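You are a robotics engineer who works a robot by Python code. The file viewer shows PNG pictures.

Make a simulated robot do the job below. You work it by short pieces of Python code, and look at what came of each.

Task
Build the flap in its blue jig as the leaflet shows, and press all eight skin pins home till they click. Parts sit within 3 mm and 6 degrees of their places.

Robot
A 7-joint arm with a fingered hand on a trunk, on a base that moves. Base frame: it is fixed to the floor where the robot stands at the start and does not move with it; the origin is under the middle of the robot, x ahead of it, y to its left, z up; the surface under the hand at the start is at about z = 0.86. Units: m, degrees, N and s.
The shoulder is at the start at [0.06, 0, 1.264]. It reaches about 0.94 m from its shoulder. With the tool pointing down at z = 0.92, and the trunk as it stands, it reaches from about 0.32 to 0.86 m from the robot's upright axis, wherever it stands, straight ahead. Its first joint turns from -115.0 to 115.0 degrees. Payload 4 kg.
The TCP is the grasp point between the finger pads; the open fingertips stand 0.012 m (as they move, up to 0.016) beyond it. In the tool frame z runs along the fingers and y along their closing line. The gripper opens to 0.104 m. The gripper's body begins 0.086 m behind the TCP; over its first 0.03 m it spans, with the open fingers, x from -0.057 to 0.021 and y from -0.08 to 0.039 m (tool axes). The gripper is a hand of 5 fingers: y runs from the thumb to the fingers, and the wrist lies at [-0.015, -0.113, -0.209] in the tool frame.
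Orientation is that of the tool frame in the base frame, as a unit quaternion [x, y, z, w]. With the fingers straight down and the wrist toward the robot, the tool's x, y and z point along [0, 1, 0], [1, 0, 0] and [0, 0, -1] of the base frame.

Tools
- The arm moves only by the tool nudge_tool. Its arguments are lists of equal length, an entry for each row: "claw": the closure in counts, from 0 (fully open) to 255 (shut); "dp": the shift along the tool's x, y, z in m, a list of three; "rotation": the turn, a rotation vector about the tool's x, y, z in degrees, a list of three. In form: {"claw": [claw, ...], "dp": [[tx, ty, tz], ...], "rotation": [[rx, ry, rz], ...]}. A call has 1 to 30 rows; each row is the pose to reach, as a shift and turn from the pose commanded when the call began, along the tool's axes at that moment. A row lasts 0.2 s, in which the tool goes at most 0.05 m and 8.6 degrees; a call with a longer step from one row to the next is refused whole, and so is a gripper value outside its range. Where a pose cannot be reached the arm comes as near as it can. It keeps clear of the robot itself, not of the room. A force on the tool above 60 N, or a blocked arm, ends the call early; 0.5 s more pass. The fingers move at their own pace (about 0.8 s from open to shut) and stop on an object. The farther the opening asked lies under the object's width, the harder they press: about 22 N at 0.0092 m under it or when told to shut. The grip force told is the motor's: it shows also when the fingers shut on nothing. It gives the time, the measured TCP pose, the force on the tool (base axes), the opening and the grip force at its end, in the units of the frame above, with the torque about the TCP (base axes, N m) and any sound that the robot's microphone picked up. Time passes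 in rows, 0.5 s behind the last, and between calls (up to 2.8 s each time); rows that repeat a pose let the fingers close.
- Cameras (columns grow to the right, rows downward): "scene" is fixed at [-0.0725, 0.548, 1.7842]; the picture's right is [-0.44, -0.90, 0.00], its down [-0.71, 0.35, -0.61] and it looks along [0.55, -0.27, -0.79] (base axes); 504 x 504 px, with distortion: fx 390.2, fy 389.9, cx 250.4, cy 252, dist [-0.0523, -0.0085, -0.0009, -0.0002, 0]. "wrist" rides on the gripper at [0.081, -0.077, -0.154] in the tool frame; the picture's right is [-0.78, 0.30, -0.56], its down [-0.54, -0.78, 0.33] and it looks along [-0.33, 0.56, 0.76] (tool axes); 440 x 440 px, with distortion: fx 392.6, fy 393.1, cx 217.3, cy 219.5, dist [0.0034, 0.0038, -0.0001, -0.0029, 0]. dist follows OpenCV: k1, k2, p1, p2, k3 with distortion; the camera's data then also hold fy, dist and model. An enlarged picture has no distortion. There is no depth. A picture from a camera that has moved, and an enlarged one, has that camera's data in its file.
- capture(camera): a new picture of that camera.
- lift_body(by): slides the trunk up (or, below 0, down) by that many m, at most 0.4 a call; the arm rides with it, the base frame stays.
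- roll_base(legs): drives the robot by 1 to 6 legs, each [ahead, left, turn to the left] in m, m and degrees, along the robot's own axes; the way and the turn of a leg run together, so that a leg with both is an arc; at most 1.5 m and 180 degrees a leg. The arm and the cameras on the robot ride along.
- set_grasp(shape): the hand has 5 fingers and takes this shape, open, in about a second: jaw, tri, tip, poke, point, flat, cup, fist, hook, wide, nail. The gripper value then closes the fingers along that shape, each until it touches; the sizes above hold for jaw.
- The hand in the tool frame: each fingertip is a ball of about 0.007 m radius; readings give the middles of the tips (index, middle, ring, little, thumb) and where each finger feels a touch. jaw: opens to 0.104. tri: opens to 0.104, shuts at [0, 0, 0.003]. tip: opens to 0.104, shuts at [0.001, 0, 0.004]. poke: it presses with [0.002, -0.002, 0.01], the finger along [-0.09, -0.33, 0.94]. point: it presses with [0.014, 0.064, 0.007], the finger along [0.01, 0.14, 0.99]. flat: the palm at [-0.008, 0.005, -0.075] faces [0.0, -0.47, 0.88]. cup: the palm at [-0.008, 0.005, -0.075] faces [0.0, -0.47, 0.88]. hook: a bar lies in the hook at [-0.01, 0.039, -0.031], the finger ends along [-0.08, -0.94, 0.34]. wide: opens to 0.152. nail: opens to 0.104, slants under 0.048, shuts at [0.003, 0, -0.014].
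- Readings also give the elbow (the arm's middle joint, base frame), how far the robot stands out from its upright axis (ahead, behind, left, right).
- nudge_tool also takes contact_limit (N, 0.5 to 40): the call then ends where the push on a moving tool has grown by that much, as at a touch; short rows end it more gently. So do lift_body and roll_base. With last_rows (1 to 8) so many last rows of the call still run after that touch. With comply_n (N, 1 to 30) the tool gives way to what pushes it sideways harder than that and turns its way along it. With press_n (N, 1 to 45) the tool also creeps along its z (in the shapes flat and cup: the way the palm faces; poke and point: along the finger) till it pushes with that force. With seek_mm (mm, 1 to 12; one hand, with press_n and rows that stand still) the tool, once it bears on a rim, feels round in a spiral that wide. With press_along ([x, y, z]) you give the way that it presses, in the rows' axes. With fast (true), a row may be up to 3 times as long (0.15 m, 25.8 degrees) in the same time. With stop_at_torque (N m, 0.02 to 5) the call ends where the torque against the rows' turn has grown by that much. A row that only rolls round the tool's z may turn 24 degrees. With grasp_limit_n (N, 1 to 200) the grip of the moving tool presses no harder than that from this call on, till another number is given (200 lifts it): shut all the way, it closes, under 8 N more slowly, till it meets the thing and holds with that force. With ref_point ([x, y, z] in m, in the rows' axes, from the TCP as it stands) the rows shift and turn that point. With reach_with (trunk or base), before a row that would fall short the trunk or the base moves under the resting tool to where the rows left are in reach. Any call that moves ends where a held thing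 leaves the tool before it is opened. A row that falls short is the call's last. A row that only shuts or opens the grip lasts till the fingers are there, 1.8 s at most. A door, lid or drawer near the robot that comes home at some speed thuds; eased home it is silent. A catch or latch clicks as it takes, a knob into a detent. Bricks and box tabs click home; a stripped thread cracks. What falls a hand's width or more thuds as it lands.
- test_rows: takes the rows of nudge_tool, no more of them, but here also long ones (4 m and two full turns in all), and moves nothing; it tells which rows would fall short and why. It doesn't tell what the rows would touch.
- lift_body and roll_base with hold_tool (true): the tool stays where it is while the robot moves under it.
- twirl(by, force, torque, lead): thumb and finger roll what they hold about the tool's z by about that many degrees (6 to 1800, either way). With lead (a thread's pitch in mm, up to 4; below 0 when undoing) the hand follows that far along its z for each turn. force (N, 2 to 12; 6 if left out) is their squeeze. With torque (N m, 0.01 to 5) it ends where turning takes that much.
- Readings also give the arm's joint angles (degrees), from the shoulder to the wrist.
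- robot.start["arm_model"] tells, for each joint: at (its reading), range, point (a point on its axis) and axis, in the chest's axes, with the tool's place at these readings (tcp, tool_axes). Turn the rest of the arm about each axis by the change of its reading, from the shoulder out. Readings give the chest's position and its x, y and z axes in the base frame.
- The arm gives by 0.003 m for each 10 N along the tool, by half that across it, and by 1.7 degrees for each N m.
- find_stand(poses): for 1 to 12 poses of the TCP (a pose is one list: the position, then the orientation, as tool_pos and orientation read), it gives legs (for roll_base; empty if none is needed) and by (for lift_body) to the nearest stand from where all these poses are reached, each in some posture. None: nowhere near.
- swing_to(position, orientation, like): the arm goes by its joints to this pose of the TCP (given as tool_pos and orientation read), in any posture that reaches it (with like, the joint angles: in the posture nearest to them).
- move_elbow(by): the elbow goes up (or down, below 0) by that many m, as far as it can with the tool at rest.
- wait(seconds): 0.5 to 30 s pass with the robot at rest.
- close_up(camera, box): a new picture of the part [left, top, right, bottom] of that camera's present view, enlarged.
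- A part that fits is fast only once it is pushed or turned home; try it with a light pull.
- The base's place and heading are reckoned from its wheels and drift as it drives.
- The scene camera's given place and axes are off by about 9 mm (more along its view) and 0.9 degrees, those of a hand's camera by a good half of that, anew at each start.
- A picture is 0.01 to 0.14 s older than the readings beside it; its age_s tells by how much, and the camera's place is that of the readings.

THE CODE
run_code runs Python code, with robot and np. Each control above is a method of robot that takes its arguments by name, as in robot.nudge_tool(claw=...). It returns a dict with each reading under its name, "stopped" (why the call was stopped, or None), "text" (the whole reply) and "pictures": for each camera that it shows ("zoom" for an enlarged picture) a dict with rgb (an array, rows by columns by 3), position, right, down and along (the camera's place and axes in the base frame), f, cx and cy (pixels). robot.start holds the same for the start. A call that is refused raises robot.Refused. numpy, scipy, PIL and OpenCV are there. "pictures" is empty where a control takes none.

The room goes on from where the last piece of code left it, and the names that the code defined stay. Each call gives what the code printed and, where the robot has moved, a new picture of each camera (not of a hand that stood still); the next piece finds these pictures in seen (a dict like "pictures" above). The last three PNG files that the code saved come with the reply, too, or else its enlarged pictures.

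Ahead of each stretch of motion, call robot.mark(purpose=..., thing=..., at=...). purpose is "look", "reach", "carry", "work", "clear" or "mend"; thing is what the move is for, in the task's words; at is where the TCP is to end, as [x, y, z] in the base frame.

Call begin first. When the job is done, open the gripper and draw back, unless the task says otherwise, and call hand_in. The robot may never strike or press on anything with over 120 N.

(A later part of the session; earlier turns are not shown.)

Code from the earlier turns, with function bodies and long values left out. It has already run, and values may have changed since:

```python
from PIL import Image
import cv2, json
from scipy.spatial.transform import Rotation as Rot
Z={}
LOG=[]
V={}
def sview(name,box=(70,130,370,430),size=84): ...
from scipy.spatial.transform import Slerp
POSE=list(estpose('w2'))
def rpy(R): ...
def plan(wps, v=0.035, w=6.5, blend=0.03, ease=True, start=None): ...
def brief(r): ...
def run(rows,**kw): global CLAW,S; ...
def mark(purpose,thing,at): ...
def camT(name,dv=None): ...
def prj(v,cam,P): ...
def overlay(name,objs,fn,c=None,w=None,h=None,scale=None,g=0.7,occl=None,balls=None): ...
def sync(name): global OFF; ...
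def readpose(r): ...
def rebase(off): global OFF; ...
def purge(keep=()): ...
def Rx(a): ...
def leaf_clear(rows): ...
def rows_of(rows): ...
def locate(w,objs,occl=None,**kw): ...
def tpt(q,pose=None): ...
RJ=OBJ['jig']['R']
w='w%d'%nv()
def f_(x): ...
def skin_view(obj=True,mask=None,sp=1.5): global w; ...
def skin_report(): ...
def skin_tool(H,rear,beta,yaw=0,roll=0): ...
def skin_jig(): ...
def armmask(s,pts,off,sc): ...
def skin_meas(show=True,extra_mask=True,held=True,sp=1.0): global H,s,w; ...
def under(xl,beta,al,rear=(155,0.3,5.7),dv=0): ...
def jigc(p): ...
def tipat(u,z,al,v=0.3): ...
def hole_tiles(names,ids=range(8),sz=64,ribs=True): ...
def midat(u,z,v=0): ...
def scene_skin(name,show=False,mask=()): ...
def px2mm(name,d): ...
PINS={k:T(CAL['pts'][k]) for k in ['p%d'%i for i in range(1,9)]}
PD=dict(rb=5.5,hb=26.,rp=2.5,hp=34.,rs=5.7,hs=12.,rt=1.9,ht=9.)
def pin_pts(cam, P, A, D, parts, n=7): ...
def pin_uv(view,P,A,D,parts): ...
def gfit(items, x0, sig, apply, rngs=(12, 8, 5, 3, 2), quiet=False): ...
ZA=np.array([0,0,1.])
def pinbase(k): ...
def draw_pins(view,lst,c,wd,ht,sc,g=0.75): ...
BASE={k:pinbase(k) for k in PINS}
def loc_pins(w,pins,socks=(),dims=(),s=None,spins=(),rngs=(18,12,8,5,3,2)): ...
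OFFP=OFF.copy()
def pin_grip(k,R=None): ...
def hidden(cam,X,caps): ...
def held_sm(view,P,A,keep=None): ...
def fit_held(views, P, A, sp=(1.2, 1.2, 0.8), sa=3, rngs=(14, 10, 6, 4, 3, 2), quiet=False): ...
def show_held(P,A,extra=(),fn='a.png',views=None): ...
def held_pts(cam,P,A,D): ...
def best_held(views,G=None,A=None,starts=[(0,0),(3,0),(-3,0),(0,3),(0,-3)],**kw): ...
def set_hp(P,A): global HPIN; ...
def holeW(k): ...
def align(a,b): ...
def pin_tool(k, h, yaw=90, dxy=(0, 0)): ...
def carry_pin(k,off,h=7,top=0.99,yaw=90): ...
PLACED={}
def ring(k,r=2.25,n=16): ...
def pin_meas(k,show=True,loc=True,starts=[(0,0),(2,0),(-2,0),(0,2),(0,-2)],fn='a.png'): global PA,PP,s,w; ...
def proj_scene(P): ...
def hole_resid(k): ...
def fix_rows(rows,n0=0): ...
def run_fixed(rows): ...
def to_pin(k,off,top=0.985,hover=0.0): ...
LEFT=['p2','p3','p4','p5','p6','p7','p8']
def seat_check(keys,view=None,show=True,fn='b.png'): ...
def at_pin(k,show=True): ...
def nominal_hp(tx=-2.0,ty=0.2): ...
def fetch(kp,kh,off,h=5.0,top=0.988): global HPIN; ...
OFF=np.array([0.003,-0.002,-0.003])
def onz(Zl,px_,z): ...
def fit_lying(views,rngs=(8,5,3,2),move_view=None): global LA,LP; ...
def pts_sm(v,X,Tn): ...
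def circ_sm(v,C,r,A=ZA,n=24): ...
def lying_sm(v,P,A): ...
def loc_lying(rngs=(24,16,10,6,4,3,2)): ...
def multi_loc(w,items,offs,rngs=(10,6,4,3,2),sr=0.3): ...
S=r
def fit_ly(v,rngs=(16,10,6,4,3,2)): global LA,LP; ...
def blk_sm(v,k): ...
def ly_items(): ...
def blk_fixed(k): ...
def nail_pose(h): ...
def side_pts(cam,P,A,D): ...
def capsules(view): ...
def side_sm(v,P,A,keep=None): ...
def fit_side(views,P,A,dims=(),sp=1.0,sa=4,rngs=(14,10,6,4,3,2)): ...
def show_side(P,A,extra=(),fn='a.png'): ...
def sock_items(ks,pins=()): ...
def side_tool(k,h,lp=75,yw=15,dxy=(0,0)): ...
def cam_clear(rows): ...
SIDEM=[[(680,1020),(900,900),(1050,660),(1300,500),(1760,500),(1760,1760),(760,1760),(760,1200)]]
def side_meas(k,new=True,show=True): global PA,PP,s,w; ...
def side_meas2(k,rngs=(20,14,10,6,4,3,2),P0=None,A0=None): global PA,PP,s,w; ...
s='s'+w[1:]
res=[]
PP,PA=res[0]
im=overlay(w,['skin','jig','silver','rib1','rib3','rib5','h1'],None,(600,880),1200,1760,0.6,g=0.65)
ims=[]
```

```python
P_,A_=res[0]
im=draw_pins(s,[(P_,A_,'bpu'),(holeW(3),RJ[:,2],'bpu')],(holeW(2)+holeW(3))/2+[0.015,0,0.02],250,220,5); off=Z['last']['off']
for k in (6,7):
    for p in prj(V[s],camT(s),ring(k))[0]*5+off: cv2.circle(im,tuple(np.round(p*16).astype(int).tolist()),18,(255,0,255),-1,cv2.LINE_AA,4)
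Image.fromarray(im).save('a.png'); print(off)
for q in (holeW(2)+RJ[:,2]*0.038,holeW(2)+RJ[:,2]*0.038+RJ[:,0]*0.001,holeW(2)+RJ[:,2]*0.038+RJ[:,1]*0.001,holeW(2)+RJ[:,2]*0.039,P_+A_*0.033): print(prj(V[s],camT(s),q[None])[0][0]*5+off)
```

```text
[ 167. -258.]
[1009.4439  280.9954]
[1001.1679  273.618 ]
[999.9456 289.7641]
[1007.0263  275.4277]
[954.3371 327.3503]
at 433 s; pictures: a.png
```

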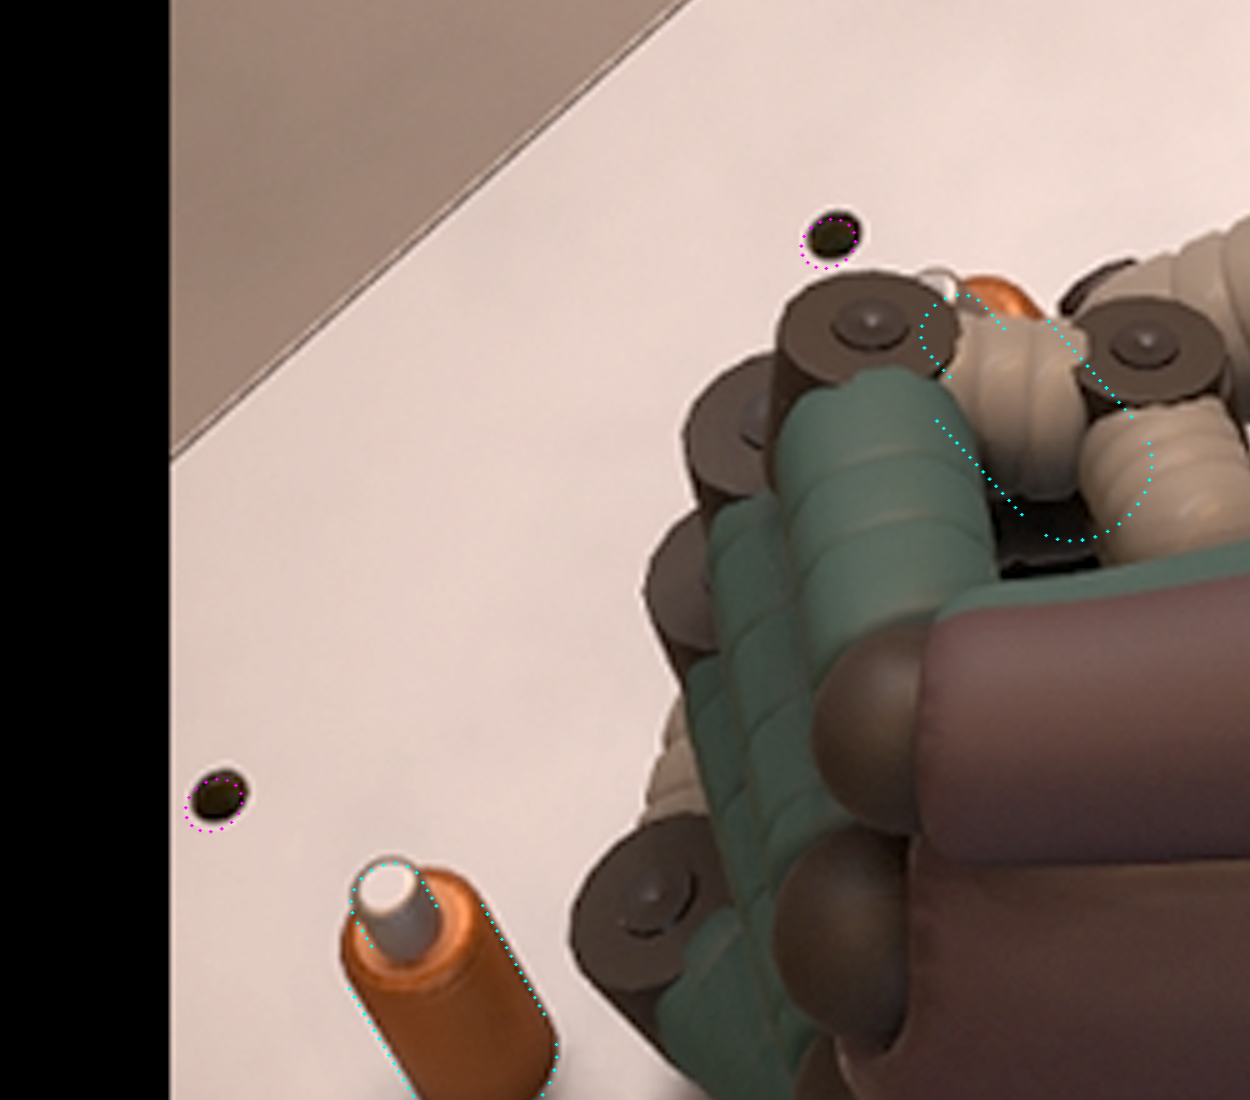

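```python
A_=RJ@np.array([3.3,5.4,38]); A_/=np.linalg.norm(A_); P_=holeW(2)+A_*0.005; set_hp(P_,A_)
G=P_+A_*0.0155; g_t=POSE[1].T@(G-POSE[0]); g0=RJ.T@(G-holeW(2))*1000; print(g0,g_t*1000)
R1=POSE[1].copy(); rows=[]
for f,dz in ((0.35,-0.2),(0.7,-0.6),(1.0,-1.2)):
    R=Rx(2.5*f)@R1; g=holeW(2)+RJ@np.r_[g0[:2]*(1-f),g0[2]+dz]/1000
    rows.append((g-R@g_t,R,255))
print(cam_clear(rows), (Rx(2.5)@np.array([0,1,0.])))
mark('work','skin pin',rows[-1][0]-[0,0,0.005])
r=run(rows,contact_limit=6)
def top_scene(k,show=True):
    global s
    s='st%d'%len(LOG); sview(s,(125,320,185,380),size=60); V[s]['mask']=[]
    im=draw_pins(s,[(holeW(k)+RJ[:,2]*0.004,RJ[:,2],'bpu'),(holeW(3),RJ[:,2],'bpu')],holeW(k)+[0.005,0,0.025],160,140,5); off=Z['last']['off']
    for kk in (6,7):
        for p in prj(V[s],camT(s),ring(kk))[0]*5+off: cv2.circle(im,tuple(np.round(p*16).astype(int).tolist()),18,(255,0,255),-1,cv2.LINE_AA,4)
    Image.fromarray(im).save('b.png')
e=side_meas2(2,P0=holeW(2)+RJ[:,2]*0.0045,A0=RJ[:,2],rngs=(30,20,14,10,6,4,3,2)); top_scene(2)
```

```text
[ 1.7561  2.8736 20.2215] [  2.6477  -2.4853 -11.6161]
0.022 [0.     0.999  0.0436]
t 434.6 | stopped: None | read-est mm [ 1.4 -0.8  1.3] deg [-1.11 -0.72 -0.6 ] | at [0.6071 0.3674 0.9363] | F [2.4 3.3 5.8] M [ 0.07  0.01 -0.05] | open 0.0032 grip 14.2
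    fingertips: [[0.0065, 0.008, -0.0139], [-0.0097, -0.0025, -0.0601], [-0.0249, -0.0034, -0.0652], [-0.0372, -0.0055, -0.0711], [0.0032, -0.0118, -0.015]] | touch: [[0.0092, 0.0035, -0.0086], -, -, -, [0.0032, -0.0072, -0.0087]] | joint angles: [-17.2, 79.5, 47.4, 102.2, 11.8, -82.9, -126.9] | joints allow a turn about the tool's z of: [60.0, -50.0]
w167/skin 167/182 0.49  w167/jig 152/240 0.93  w167/silver 152/347 1.10  w167/rib1 66/148 0.98  w167/rib3 65/146 0.82  w167/rib5 17/38 1.11  w167/h1 110/212 0.86
w167 corr [-2.   1.8 -0.8] [0.58 1.41 0.44] sd [0.06 0.08 0.06]
 score 0.67 tool vs plan mm [-0.43  1.38 -0.66] deg [-0.39  0.68 -0.15]
gfit inliers 56/61 med 0.48
grip pt [  0.9   -2.51 -12.84] axis [-0.957  0.061 -0.282] tip [27.23 -4.2  -5.09] sd [0.46 0.1  0.11] [0.4 1.1] {}
tip rel hole [ 0.07 -0.4  -5.64] tilt [0.5 2.2] OFF [-0.002   0.0018 -0.0008]
at 435 s; pictures: scene, wrist, a.png, b.png
```

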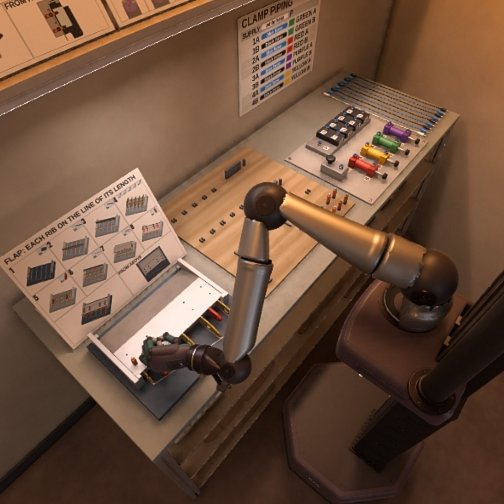

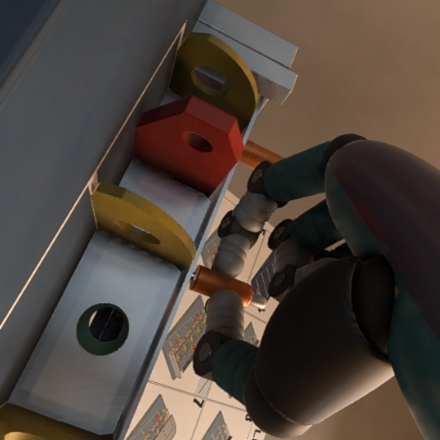

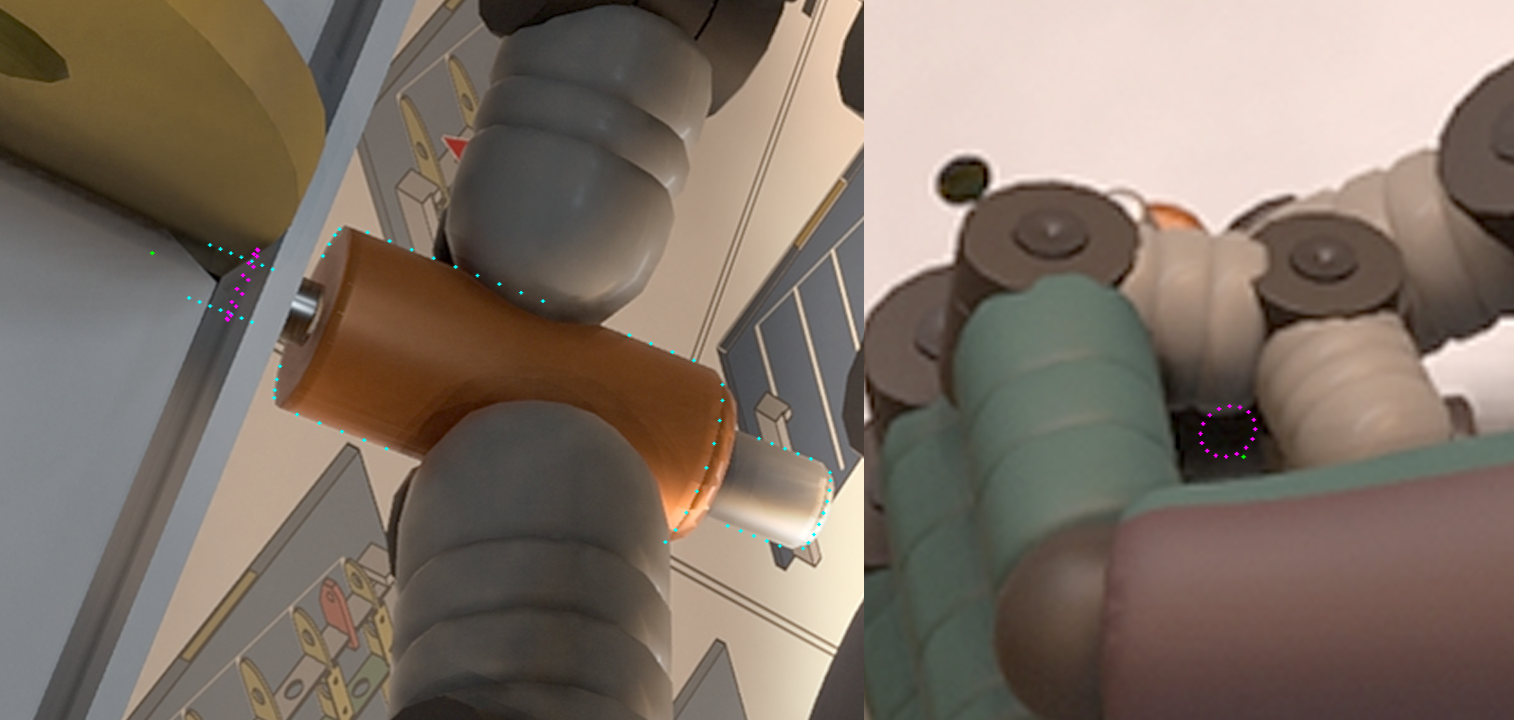

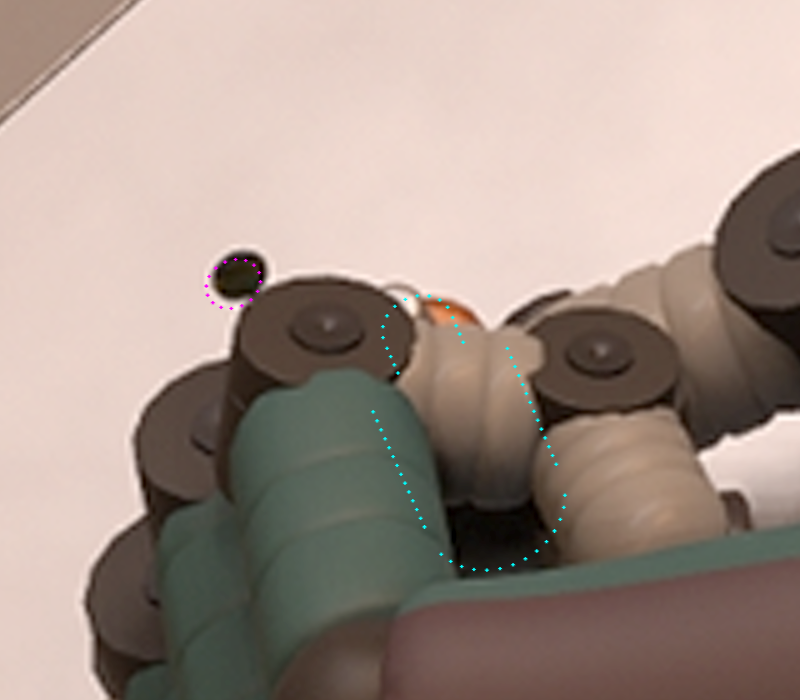

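```python
p0,R1=POSE[0].copy(),POSE[1].copy()
rows=[(p0+RJ@np.array([0,0.05*i,-1.0*i])/1000,R1,255) for i in range(1,7)]
print(cam_clear(rows))
mark('work','skin pin',rows[-1][0])
r=run(rows,contact_limit=9)
print([l for l in r['text'].split('\n') if 'heard' in l])
e=side_meas2(2,P0=holeW(2)+RJ[:,2]*0.001,A0=RJ[:,2],rngs=(30,20,14,10,6,4,3,2)); top_scene(2)
```

```text
0.019
t 436.3 | stopped: None | read-est mm [-1.5 -1.8  0.7] deg [-0.81 -1.37 -0.51] | at [0.608  0.3682 0.931 ] | F [ 0.8 -0.5  7.1] M [-0.02  0.04  0.  ] | open 0.004 grip 14.6
    fingertips: [[0.0038, 0.0076, -0.0127], [-0.0097, -0.0025, -0.0601], [-0.0249, -0.0034, -0.0652], [-0.0372, -0.0055, -0.0711], [0.0032, -0.0118, -0.015]] | touch: [[0.0038, 0.0042, -0.0099], -, -, -, [0.0031, -0.0073, -0.0104]] | joint angles: [-17.5, 80.0, 47.0, 101.9, 11.6, -83.0, -126.6] | joints allow a turn about the tool's z of: [60.0, -50.0]
[]
w168/skin 85/150 0.75  w168/jig 155/244 0.77  w168/silver 196/320 0.64  w168/rib1 53/129 1.17  w168/rib3 49/137 0.90  w168/rib5 37/52 0.44  w168/h1 119/210 0.94
w168 corr [-1.9  1.1 -0.8] [0.76 1.35 0.62] sd [0.05 0.06 0.06]
 score 0.7 tool vs plan mm [-0.04  0.1   0.33] deg [ 0.02 -0.04  0.16]
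gfit inliers 34/43 med 0.67
grip pt [ -2.33  -1.74 -12.39] axis [-0.951  0.026 -0.309] tip [23.82 -2.46 -3.9 ] sd [0.6  0.13 0.16] [0.5 1.4] {}
tip rel hole [ 1.02 -0.73 -7.67] tilt [-1.6  0.7] OFF [-0.0019  0.0011 -0.0008]
at 436 s; pictures: scene, wrist, a.png, b.png
```

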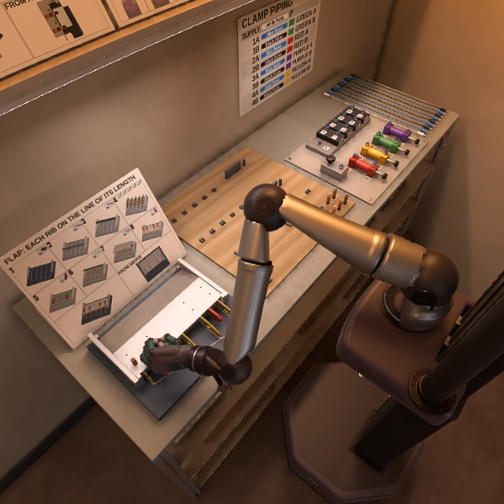

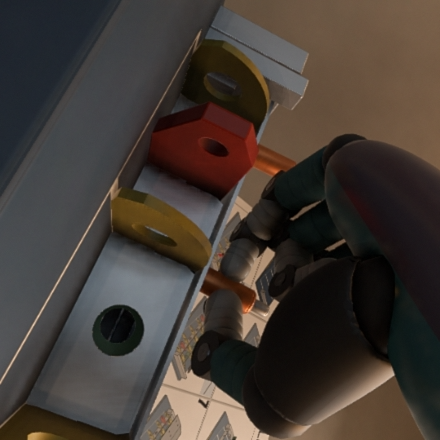

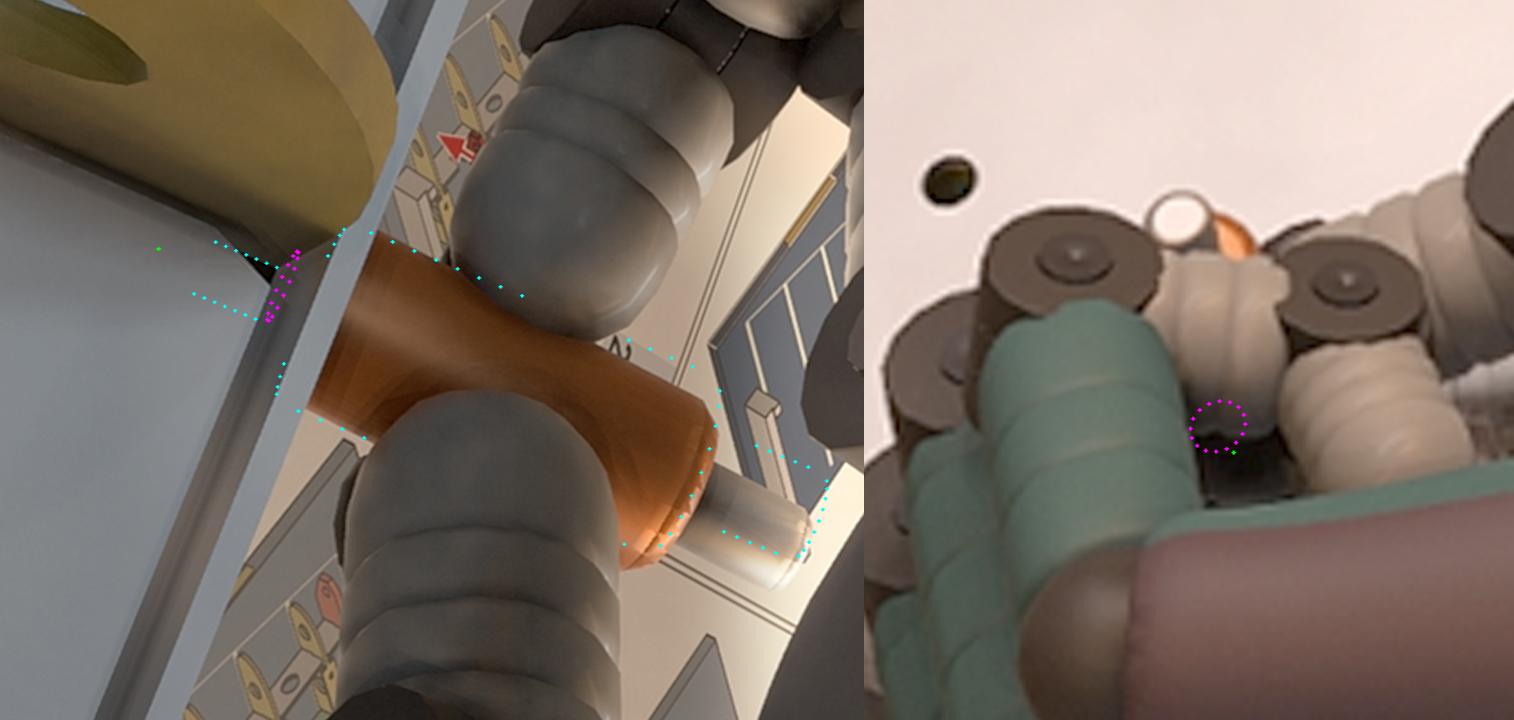

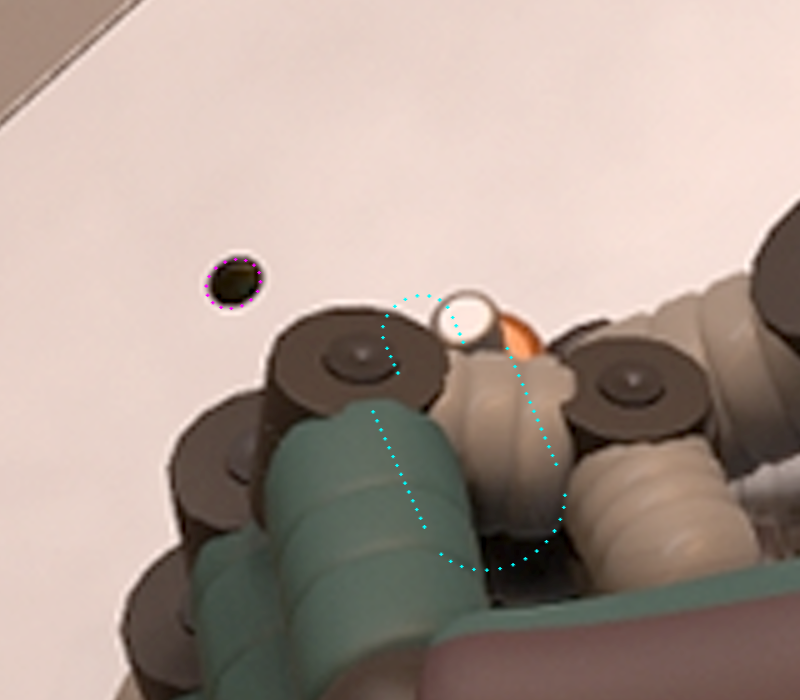

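```python
A_=RJ@np.array([-2.4,-2.9,37]); A_/=np.linalg.norm(A_)
PP,PA=fit_side([w],holeW(2)+A_*0.003,A_,sp=0.8,sa=2,rngs=(14,10,6,4,3,2)) if w in V else (None,None)
print((RJ.T@(PP-PA*0.01-holeW(2))*1000).round(2),np.degrees(RJ.T@PA)[:2].round(1))
p0,R1=POSE[0].copy(),POSE[1].copy()
rows=[(p0+RJ@np.array(d)/1000,R1,255) for d in ((0.4,0.4,0),(0.8,0.8,0),(0.8,0.9,-0.5),(0.8,0.9,-1.5),(0.8,0.9,-2.5),(0.8,0.9,-3.5),(0.8,0.9,-4.3))]
print(cam_clear(rows))
mark('work','skin pin',rows[-1][0])
r=run(rows,contact_limit=9,grasp_limit_n=22)
print([l for l in r['text'].split('\n') if 'heard' in l])
e=side_meas2(2,P0=holeW(2)+RJ[:,2]*0.0005,A0=RJ[:,2],rngs=(30,20,14,10,6,4,3,2)); top_scene(2)
```

```text
gfit inliers 38/43 med 0.52
grip pt [ -3.18  -3.44 -13.57] axis [-0.942 -0.081 -0.324] tip [22.74 -1.21 -4.65] sd [0.62 0.13 0.2 ] [0.5 1.4] {}
[ 0.93  0.55 -6.4 ] [-4.1 -5. ]
0.015
t 437.9 | stopped: None | read-est mm [ 0.7 -0.7  1.7] deg [-0.82 -1.33 -0.67] | at [0.6073 0.3675 0.9277] | F [-2.3 -0.9 12.7] M [-0.03  0.12  0.01] | open 0.0032 grip 22.6
    fingertips: [[0.0038, 0.0076, -0.0127], [-0.0097, -0.0025, -0.0601], [-0.0249, -0.0034, -0.0652], [-0.0372, -0.0055, -0.0711], [0.0032, -0.0118, -0.015]] | touch: [[0.0019, 0.0024, -0.009], -, -, -, [0.0044, -0.0068, -0.0083]] | joint angles: [-17.7, 80.3, 46.7, 101.2, 11.5, -82.7, -126.5] | joints allow a turn about the tool's z of: [60.0, -50.0] | heard: snap
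['heard: snap']
w169/skin 107/121 0.43  w169/jig 144/245 0.91  w169/silver 137/309 0.87  w169/rib1 38/124 0.94  w169/rib3 42/138 0.92  w169/rib5 37/52 0.84  w169/h1 116/213 1.00
w169 corr [-1.8  1.3 -0.1] [0.52 1.29 0.64] sd [0.05 0.06 0.06]
 score 0.69 tool vs plan mm [-0.35  1.    0.86] deg [-0.21 -0.02  0.  ]
gfit inliers 33/48 med 0.80
grip pt [ -2.06  -3.36 -12.99] axis [-0.963 -0.009 -0.269] tip [24.43 -3.11 -5.59] sd [0.61 0.13 0.18] [0.4 1.3] {}
tip rel hole [ 0.26  0.26 -9.52] tilt [ 0.2 -1.7] OFF [-0.0018  0.0013 -0.0001]
at 438 s; pictures: scene, wrist, a.png, b.png
```

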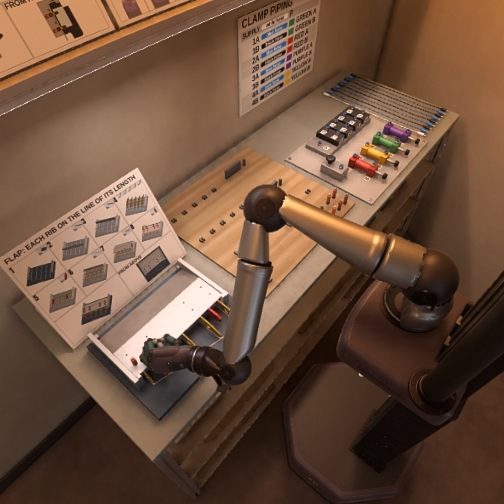

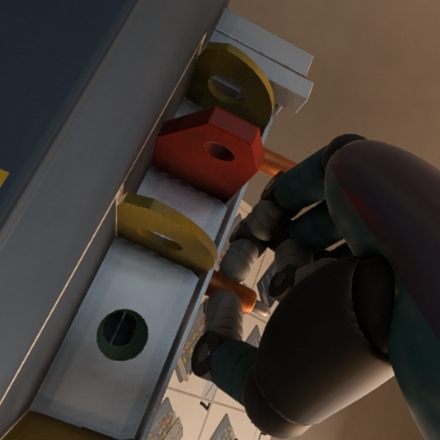

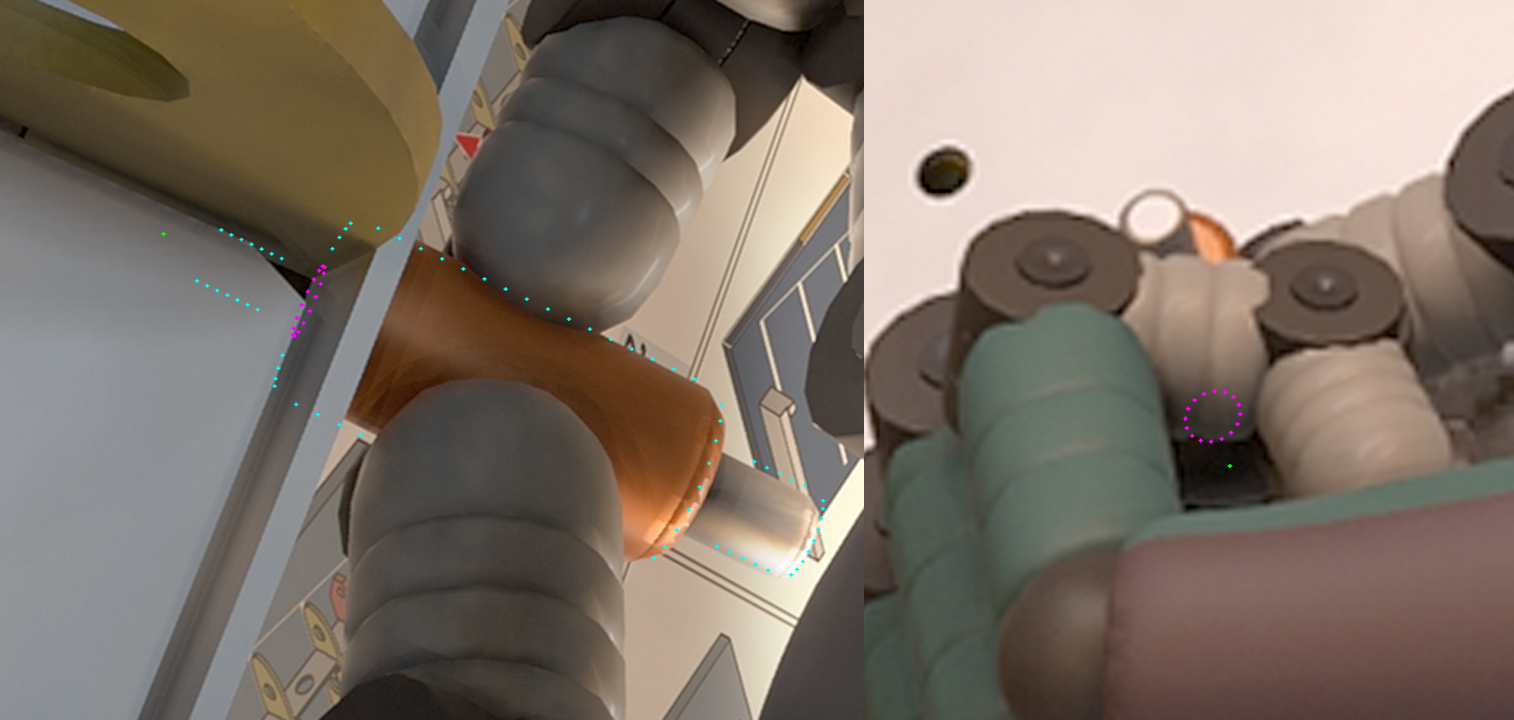

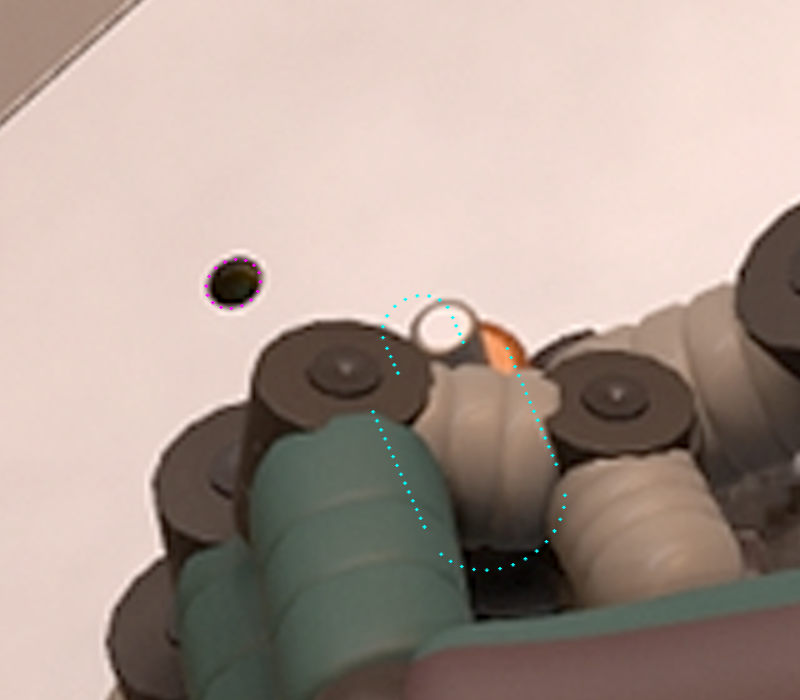

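```python
PLACED[2]=holeW(2)
for i in range(160,182):
    s_=LOG[i]['S']; print(i,s_['clock'],s_['shape'],LOG[i]['target'][2],s_['opening'],s_['grip_force'],LOG[i]['kw'].get('grasp_limit_n'))
    print('    tips',[np.round(np.array(t)*1000,1).tolist() for t in (s_['fingertips'][0],s_['fingertips'][1],s_['fingertips'][4])],'touch',[None if t is None or isinstance(t,str) else np.round(np.array(t)*1000,1).tolist() for t in s_['touch']] if 'touch' in s_ and s_['touch'] is not None else None)
```

```text
160 350.1 tri 214 0.017 0.1 None
    tips [[7.5, 14.3, 4.0], [-8.7, 15.5, 3.8], [-0.2, -15.7, 3.1]] touch None
161 354.0 tri 214 0.017 0.0 None
    tips [[7.5, 14.3, 4.0], [-8.7, 15.5, 3.8], [-0.2, -15.7, 3.1]] touch None
162 356.9 tri 214 0.0165 0.0 None
    tips [[8.4, 13.8, 4.2], [-8.7, 15.5, 3.8], [-0.2, -15.7, 3.1]] touch [[13.9, 14.3, 11.4], None, None, None, None]
163 362.3 tri 204 0.0211 0.2 None
    tips [[9.0, 16.6, 4.5], [-10.3, 17.0, 4.5], [-0.1, -18.4, 3.0]] touch None
164 364.0 tri 204 0.0211 0.1 None
    tips [[9.0, 16.6, 4.5], [-10.3, 17.0, 4.5], [-0.1, -18.4, 3.0]] touch None
165 365.4 tri 255 0.0066 6.7 10
    tips [[9.0, 6.4, 3.0], [-9.0, 8.2, 3.8], [-0.1, -11.6, 2.5]] touch [[4.5, 4.7, 2.7], [-5.9, 6.3, 3.9], None, None, [-1.4, -4.5, 3.0]]
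166 367.2 tri 255 0.0037 7.6 None
    tips [[8.6, 4.9, 3.0], [-9.0, 8.2, 3.8], [0.4, -10.2, 3.3]] touch [[2.8, 4.2, 4.7], [-5.2, 6.3, 4.2], None, None, [-1.2, -3.4, 2.4]]
167 372.6 tri 255 0.0042 7.3 None
    tips [[8.4, 6.6, 2.9], [-9.5, 9.3, 3.1], [-1.3, -10.0, 1.8]] touch [[2.7, 3.7, 3.9], [-6.3, 5.8, 3.6], None, None, [-2.6, -3.6, 3.2]]
168 373.9 tri 255 0.0042 7.6 None
    tips [[8.4, 6.6, 2.9], [-9.5, 9.3, 3.1], [-1.3, -10.0, 1.8]] touch [[3.2, 3.2, 3.9], [-6.2, 6.2, 3.4], None, None, [-1.6, -3.6, 3.0]]
169 375.8 tri 255 0.0038 10.2 None
    tips [[9.2, 4.1, 2.8], [-9.0, 9.3, 3.9], [-0.9, -8.5, 2.1]] touch [[4.1, 2.9, 2.6], [-6.0, 6.5, 5.0], None, None, [-2.4, -3.9, 3.7]]
170 377.7 tri 255 0.0032 14.1 14
    tips [[9.2, 4.1, 2.8], [-9.1, 9.0, 2.9], [-0.9, -8.5, 2.1]] touch [[4.1, 2.7, 4.4], [-4.9, 6.6, 5.9], None, None, [-2.7, -4.3, 2.5]]
171 379.1 tri 206 0.0185 0.0 None
    tips [[8.6, 17.0, 4.0], [-8.9, 17.4, 4.6], [-0.1, -17.8, 2.3]] touch None
172 385.4 tri 204 0.0191 0.1 None
    tips [[8.6, 17.0, 4.0], [-8.9, 17.4, 4.6], [-0.1, -19.1, 2.7]] touch None
173 387.7 tri 255 0.0014 7.3 10
    tips [[8.3, 5.5, 3.3], [-8.8, 12.0, 5.3], [0.6, -8.7, 3.0]] touch [[3.6, 4.6, 4.1], [-4.7, 8.0, 4.7], None, None, [-0.8, -2.5, 3.3]]
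174 390.3 tri 255 0.0002 9.0 None
    tips [[8.8, 5.5, 3.4], [-9.0, 5.0, 2.0], [-0.3, -2.4, 2.0]] touch None
175 394.9 tip 202 0.0207 0.1 None
    tips [[0.1, 17.8, 3.9], [-8.2, -3.7, -47.1], [-0.5, -18.7, 3.3]] touch None
176 396.2 tip 209 0.0194 0.1 None
    tips [[0.0, 17.0, 4.1], [-8.2, -3.7, -47.1], [-0.4, -18.2, 3.1]] touch None
177 397.1 tip 209 0.0194 0.2 None
    tips [[0.0, 17.0, 4.1], [-8.2, -3.7, -47.1], [-0.4, -18.2, 3.1]] touch [None, None, None, None, [-5.9, -19.9, 12.1]]
178 399.0 tip 255 0.0041 4.4 7
    tips [[2.2, 7.7, 4.1], [-8.1, -3.3, -53.7], [0.0, -11.9, 3.3]] touch [[0.5, 4.6, 5.9], None, None, None, [-1.6, -5.9, 6.0]]
179 400.4 tip 255 0.0001 5.0 None
    tips [[1.1, 4.4, 2.6], [-8.5, -2.8, -56.6], [0.2, -5.9, 2.6]] touch None
180 403.7 tip 221 0.0163 0.0 None
    tips [[1.2, 13.7, 3.8], [-8.0, -3.8, -47.0], [0.1, -15.0, 3.0]] touch None
181 406.2 tip 221 0.0163 0.0 None
    tips [[1.2, 13.7, 3.8], [-8.0, -3.8, -47.0], [0.1, -15.0, 3.0]] touch None
at 438 s; pictures: none, as the robot has not moved
```

```python
GP=np.array([0.0006,-0.0013,0.0035]); HG=0.018
sview('sr',(290,130,390,230),size=84); Image.fromarray(V['sr']['rgb']).resize((1000,1000),Image.LANCZOS).save('a.png')
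p0,Rt=POSE[0].copy(),POSE[1].copy()
pg,Rp=pin_grip('p3'); sl_=Slerp([0,1],Rot.from_matrix(np.array([Rt,Rp]))); print(np.linalg.norm(rpy(Rp@Rt.T)))
rel=[(p0+[0,0,0.0012],Rt,240),(p0+[0,0,0.0025],Rt,212)]
ph=pg+[0,0,0.05]
W_=[(p0+[-0.002,0,0.042],Rt,212,0.016),(p0+[-0.012,-0.03,0.075],sl_(0.08).as_matrix(),212,0.035),(np.r_[pg[0],pg[1]+0.07,0.975],sl_(0.96).as_matrix(),212),(ph,Rp,212,0.03)]
rows=plan(W_,v=0.046,w=7.5,blend=0.035,start=rel[-1]); print(len(rows),leaf_clear(rows),cam_clear(rows),[np.round(x[0],3).tolist() for x in rows[:8]])
print(robot.test_rows(**rows_of(rel+rows))['text'][:700])
```

```text
100.64001228860266
22 0.155 0.028 [[0.607, 0.368, 0.941], [0.606, 0.368, 0.956], [0.605, 0.366, 0.973], [0.598, 0.346, 0.997], [0.594, 0.308, 1.004], [0.592, 0.263, 1.002], [0.59, 0.218, 1.0], [0.588, 0.173, 0.998]]
every row is in reach
fingertips at the last pose, as now bent (base frame): [[0.67, -0.095, 0.963], [0.666, -0.111, 1.009], [0.671, -0.126, 1.015], [0.675, -0.137, 1.02], [0.653, -0.104, 0.964]]
at 438 s; pictures: scene, wrist, a.png
```

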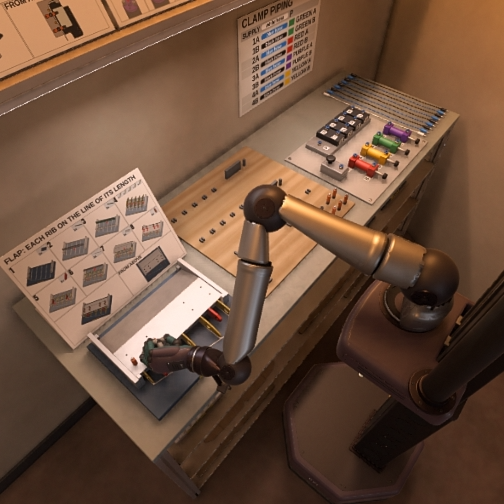

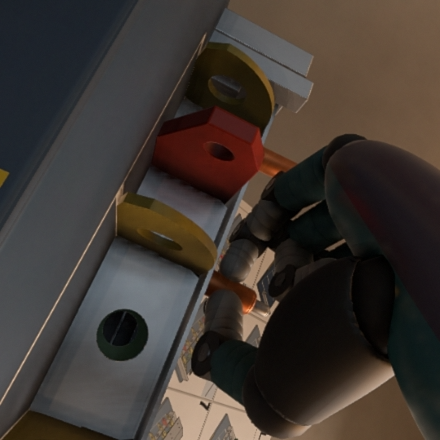

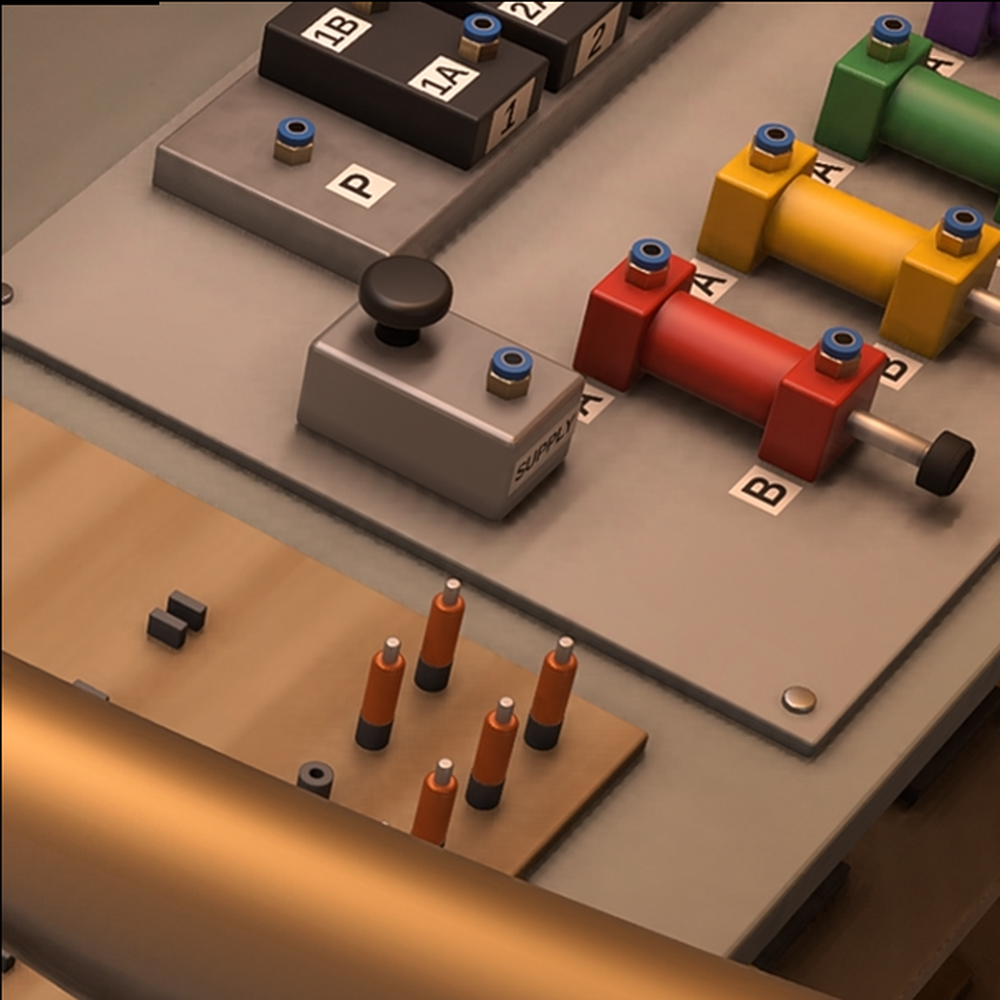

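```python
mark('clear','skin pin',p0+[0,0,0.04])
r=run(rel)
rebase(OFFP); p0=POSE[0].copy()
W_=[(p0+[-0.002,0,0.042],Rt,212,0.016),(p0+[-0.012,-0.03,0.075],sl_(0.08).as_matrix(),212,0.035),(np.r_[pg[0],pg[1]+0.07,0.975],sl_(0.96).as_matrix(),212),(ph,Rp,212,0.03)]
rows=plan(W_,v=0.046,w=7.5,blend=0.035)
assert S['opening']>0.015, S['opening']
mark('reach','skin pin',pg)
r=run_fixed(rows)
if not r['stopped']:
    r=robot.set_grasp(shape='tip'); S=r; CLAW=0; brief(r)
    seat_check([3,2])
```

```text
t 439.0 | stopped: None | read-est mm [ 1.1 -0.8 -5. ] deg [-0.74 -1.   -0.55] | at [0.6076 0.3678 0.9328] | F [ 0.8  0.8 -0.4] M [ 0.05 -0.01  0.03] | open 0.0187 grip 0.0
    fingertips: [[0.0043, 0.0169, -0.0128], [-0.0089, -0.0031, -0.0511], [-0.0248, -0.0059, -0.0612], [-0.036, -0.0088, -0.0651], [0.0021, -0.0167, -0.0146]] | joint angles: [-17.7, 80.4, 46.4, 101.4, 11.4, -82.8, -126.2] | joints allow a turn about the tool's z of: [60.0, -50.0]
landing error removed mm [-10.1  -0.3  -0.7]
t 444.8 | stopped: None | read-est mm [-9.2 -0.9 -2.2] deg [-0.43 -0.82 -0.7 ] | at [ 0.5744 -0.3758  0.9509] | F [-0.1  0.2  0.5] M [-0.02 -0.   -0.03] | open 0.0184 grip 0.1
    fingertips: [[0.003, 0.0158, -0.0147], [-0.0089, -0.004, -0.0467], [-0.0248, -0.0074, -0.0553], [-0.0366, -0.0082, -0.0617], [0.0021, -0.0167, -0.0146]] | joint angles: [68.7, 46.5, 23.9, 97.3, 40.6, 20.1, -91.4] | joints allow a turn about the tool's z of: [360.0, -150.0]
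   lands read-est [ 0.9 -0.6 -1.5]
t 445.7 | stopped: None | read-est mm [ 0.6 -0.6 -1.4] deg [-0.43 -0.82 -0.7 ] | at [ 0.5643 -0.3761  0.9502] | F [ 0.   0.  -1.7] M [0.01 0.03 0.  ] | open 0.096 grip 0.1
    fingertips: [[0.0003, 0.056, 0.003], [-0.0089, -0.004, -0.0467], [-0.0248, -0.0074, -0.0553], [-0.0366, -0.0082, -0.0617], [0.0009, -0.0581, 0.0023]] | joint angles: [68.7, 46.5, 24.0, 97.3, 40.6, 20.1, -91.5]
(18, 130) base rel hole [0.01 0.01 0.85] tilt [-0.3  0.3]
(18, 65) base rel hole [0.04 0.07 0.79] tilt [-0.   0.2]
at 446 s; pictures: scene, wrist, b.png
```

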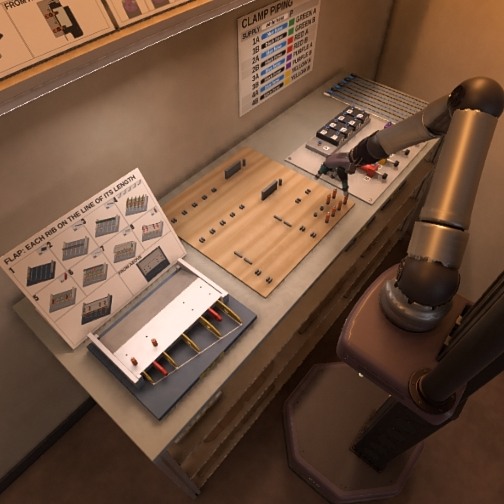

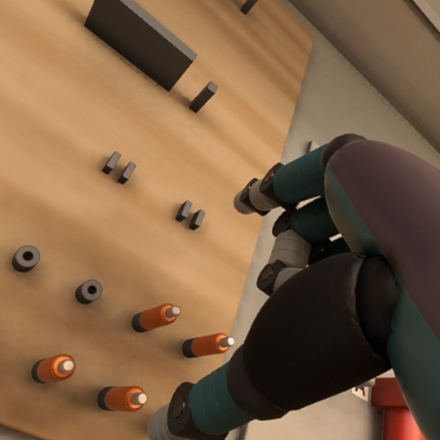

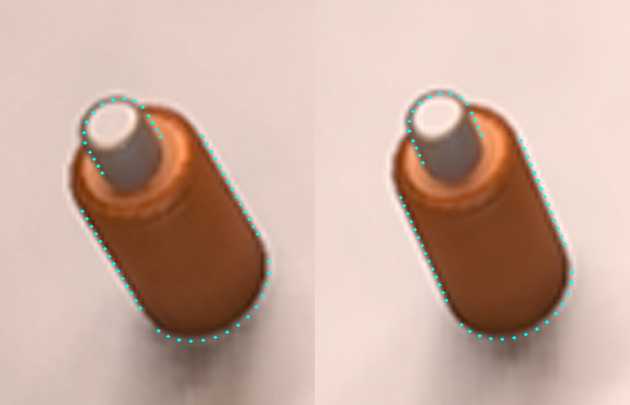

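```python
OPENT=[[(1758,660),(1480,540),(1320,530),(1100,640),(920,770),(940,880),(1040,1100),(1030,1200),(900,1440),(690,1520),(580,1680),(590,1758),(1758,1758)]]
skin_view(mask=OPENT); gone=[q for q in PINS if q not in LEFT]
loc_pins(w,['p3','p4','p5','p6'],socks=gone,rngs=(22,16,10,6,4,3,2)); sync(w); print('OFF',OFF.round(4),'off the grip pose',((POSE[0]-pin_grip('p3')[0])*1000).round(1))
Image.fromarray(draw_pins(w,[(BASE[q],ZA,'bpus' if q in LEFT else 's') for q in PINS],(600,1330),1200,860,1.0)).save('a.png')
```

```text
gfit inliers 246/273 med 0.38
tool vs plan [1.47 0.26 0.68] [-0.21 -0.75 -0.59] sd [0.16 0.13 0.22] {}
OFF [ 0.0027 -0.0023 -0.0015] off the grip pose [ 1.5  0.3 50.7]
at 446 s; pictures: a.png
```

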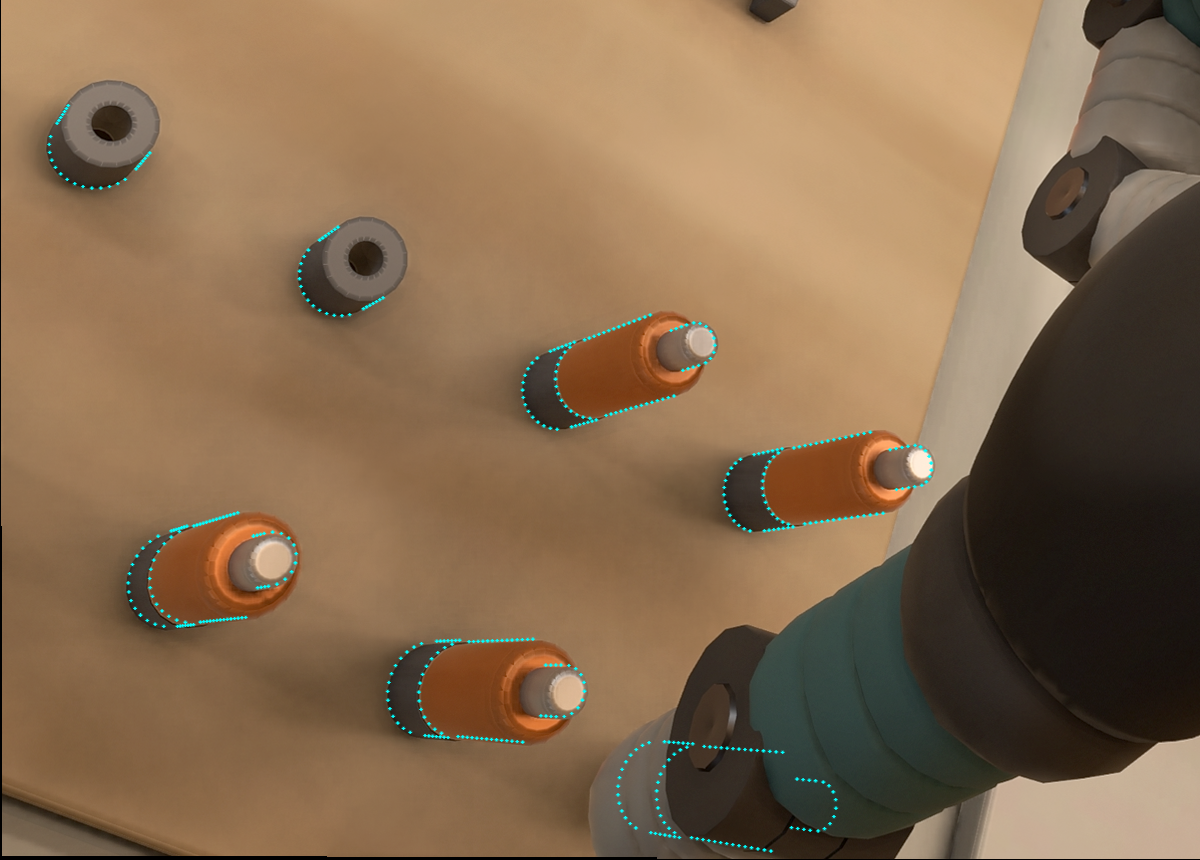

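```python
pg,Rp=pin_grip('p3'); p0,R1=POSE[0].copy(),POSE[1].copy(); sl_=Slerp([0,1],Rot.from_matrix(np.array([R1,Rp])))
rows=[]
for h,f,c in ((47,0.2,70),(42,0.5,140),(36,0.8,204),(29,1,204),(20,1,204),(11,1,204),(4,1,204),(0,1,204)):
    rows.append((np.r_[(p0+(pg-p0)*f)[:2],pg[2]+h/1000],sl_(f).as_matrix(),c))
mark('reach','skin pin',pg)
r=run(rows)
at_pin('p3')
```

```text
t 448.0 | stopped: None | read-est mm [0.6 1.4 1.3] deg [ 0.12 -0.19  0.03] | at [ 0.5643 -0.3761  0.9002] | F [0.4 0.2 0.4] M [-0.03  0.04  0.06] | open 0.0179 grip 0.0
    fingertips: [[0.0001, 0.0162, 0.004], [-0.0089, -0.004, -0.0467], [-0.0248, -0.0074, -0.0553], [-0.0366, -0.0082, -0.0617], [0.0002, -0.0182, 0.0028]] | joint angles: [70.7, 54.1, 26.7, 96.0, 40.0, 15.8, -96.0] | joints allow a turn about the tool's z of: [360.0, -150.0]
gfit inliers 366/381 med 0.32
tool vs plan [0.09 1.38 0.66] [ 0.11 -0.45 -0.08] sd [0.04 0.03 0.09] {}
OFF [ 0.0027 -0.0021 -0.0025] off the grip pose [0.1 1.4 0.7]
at 448 s; pictures: scene, wrist, a.png
```

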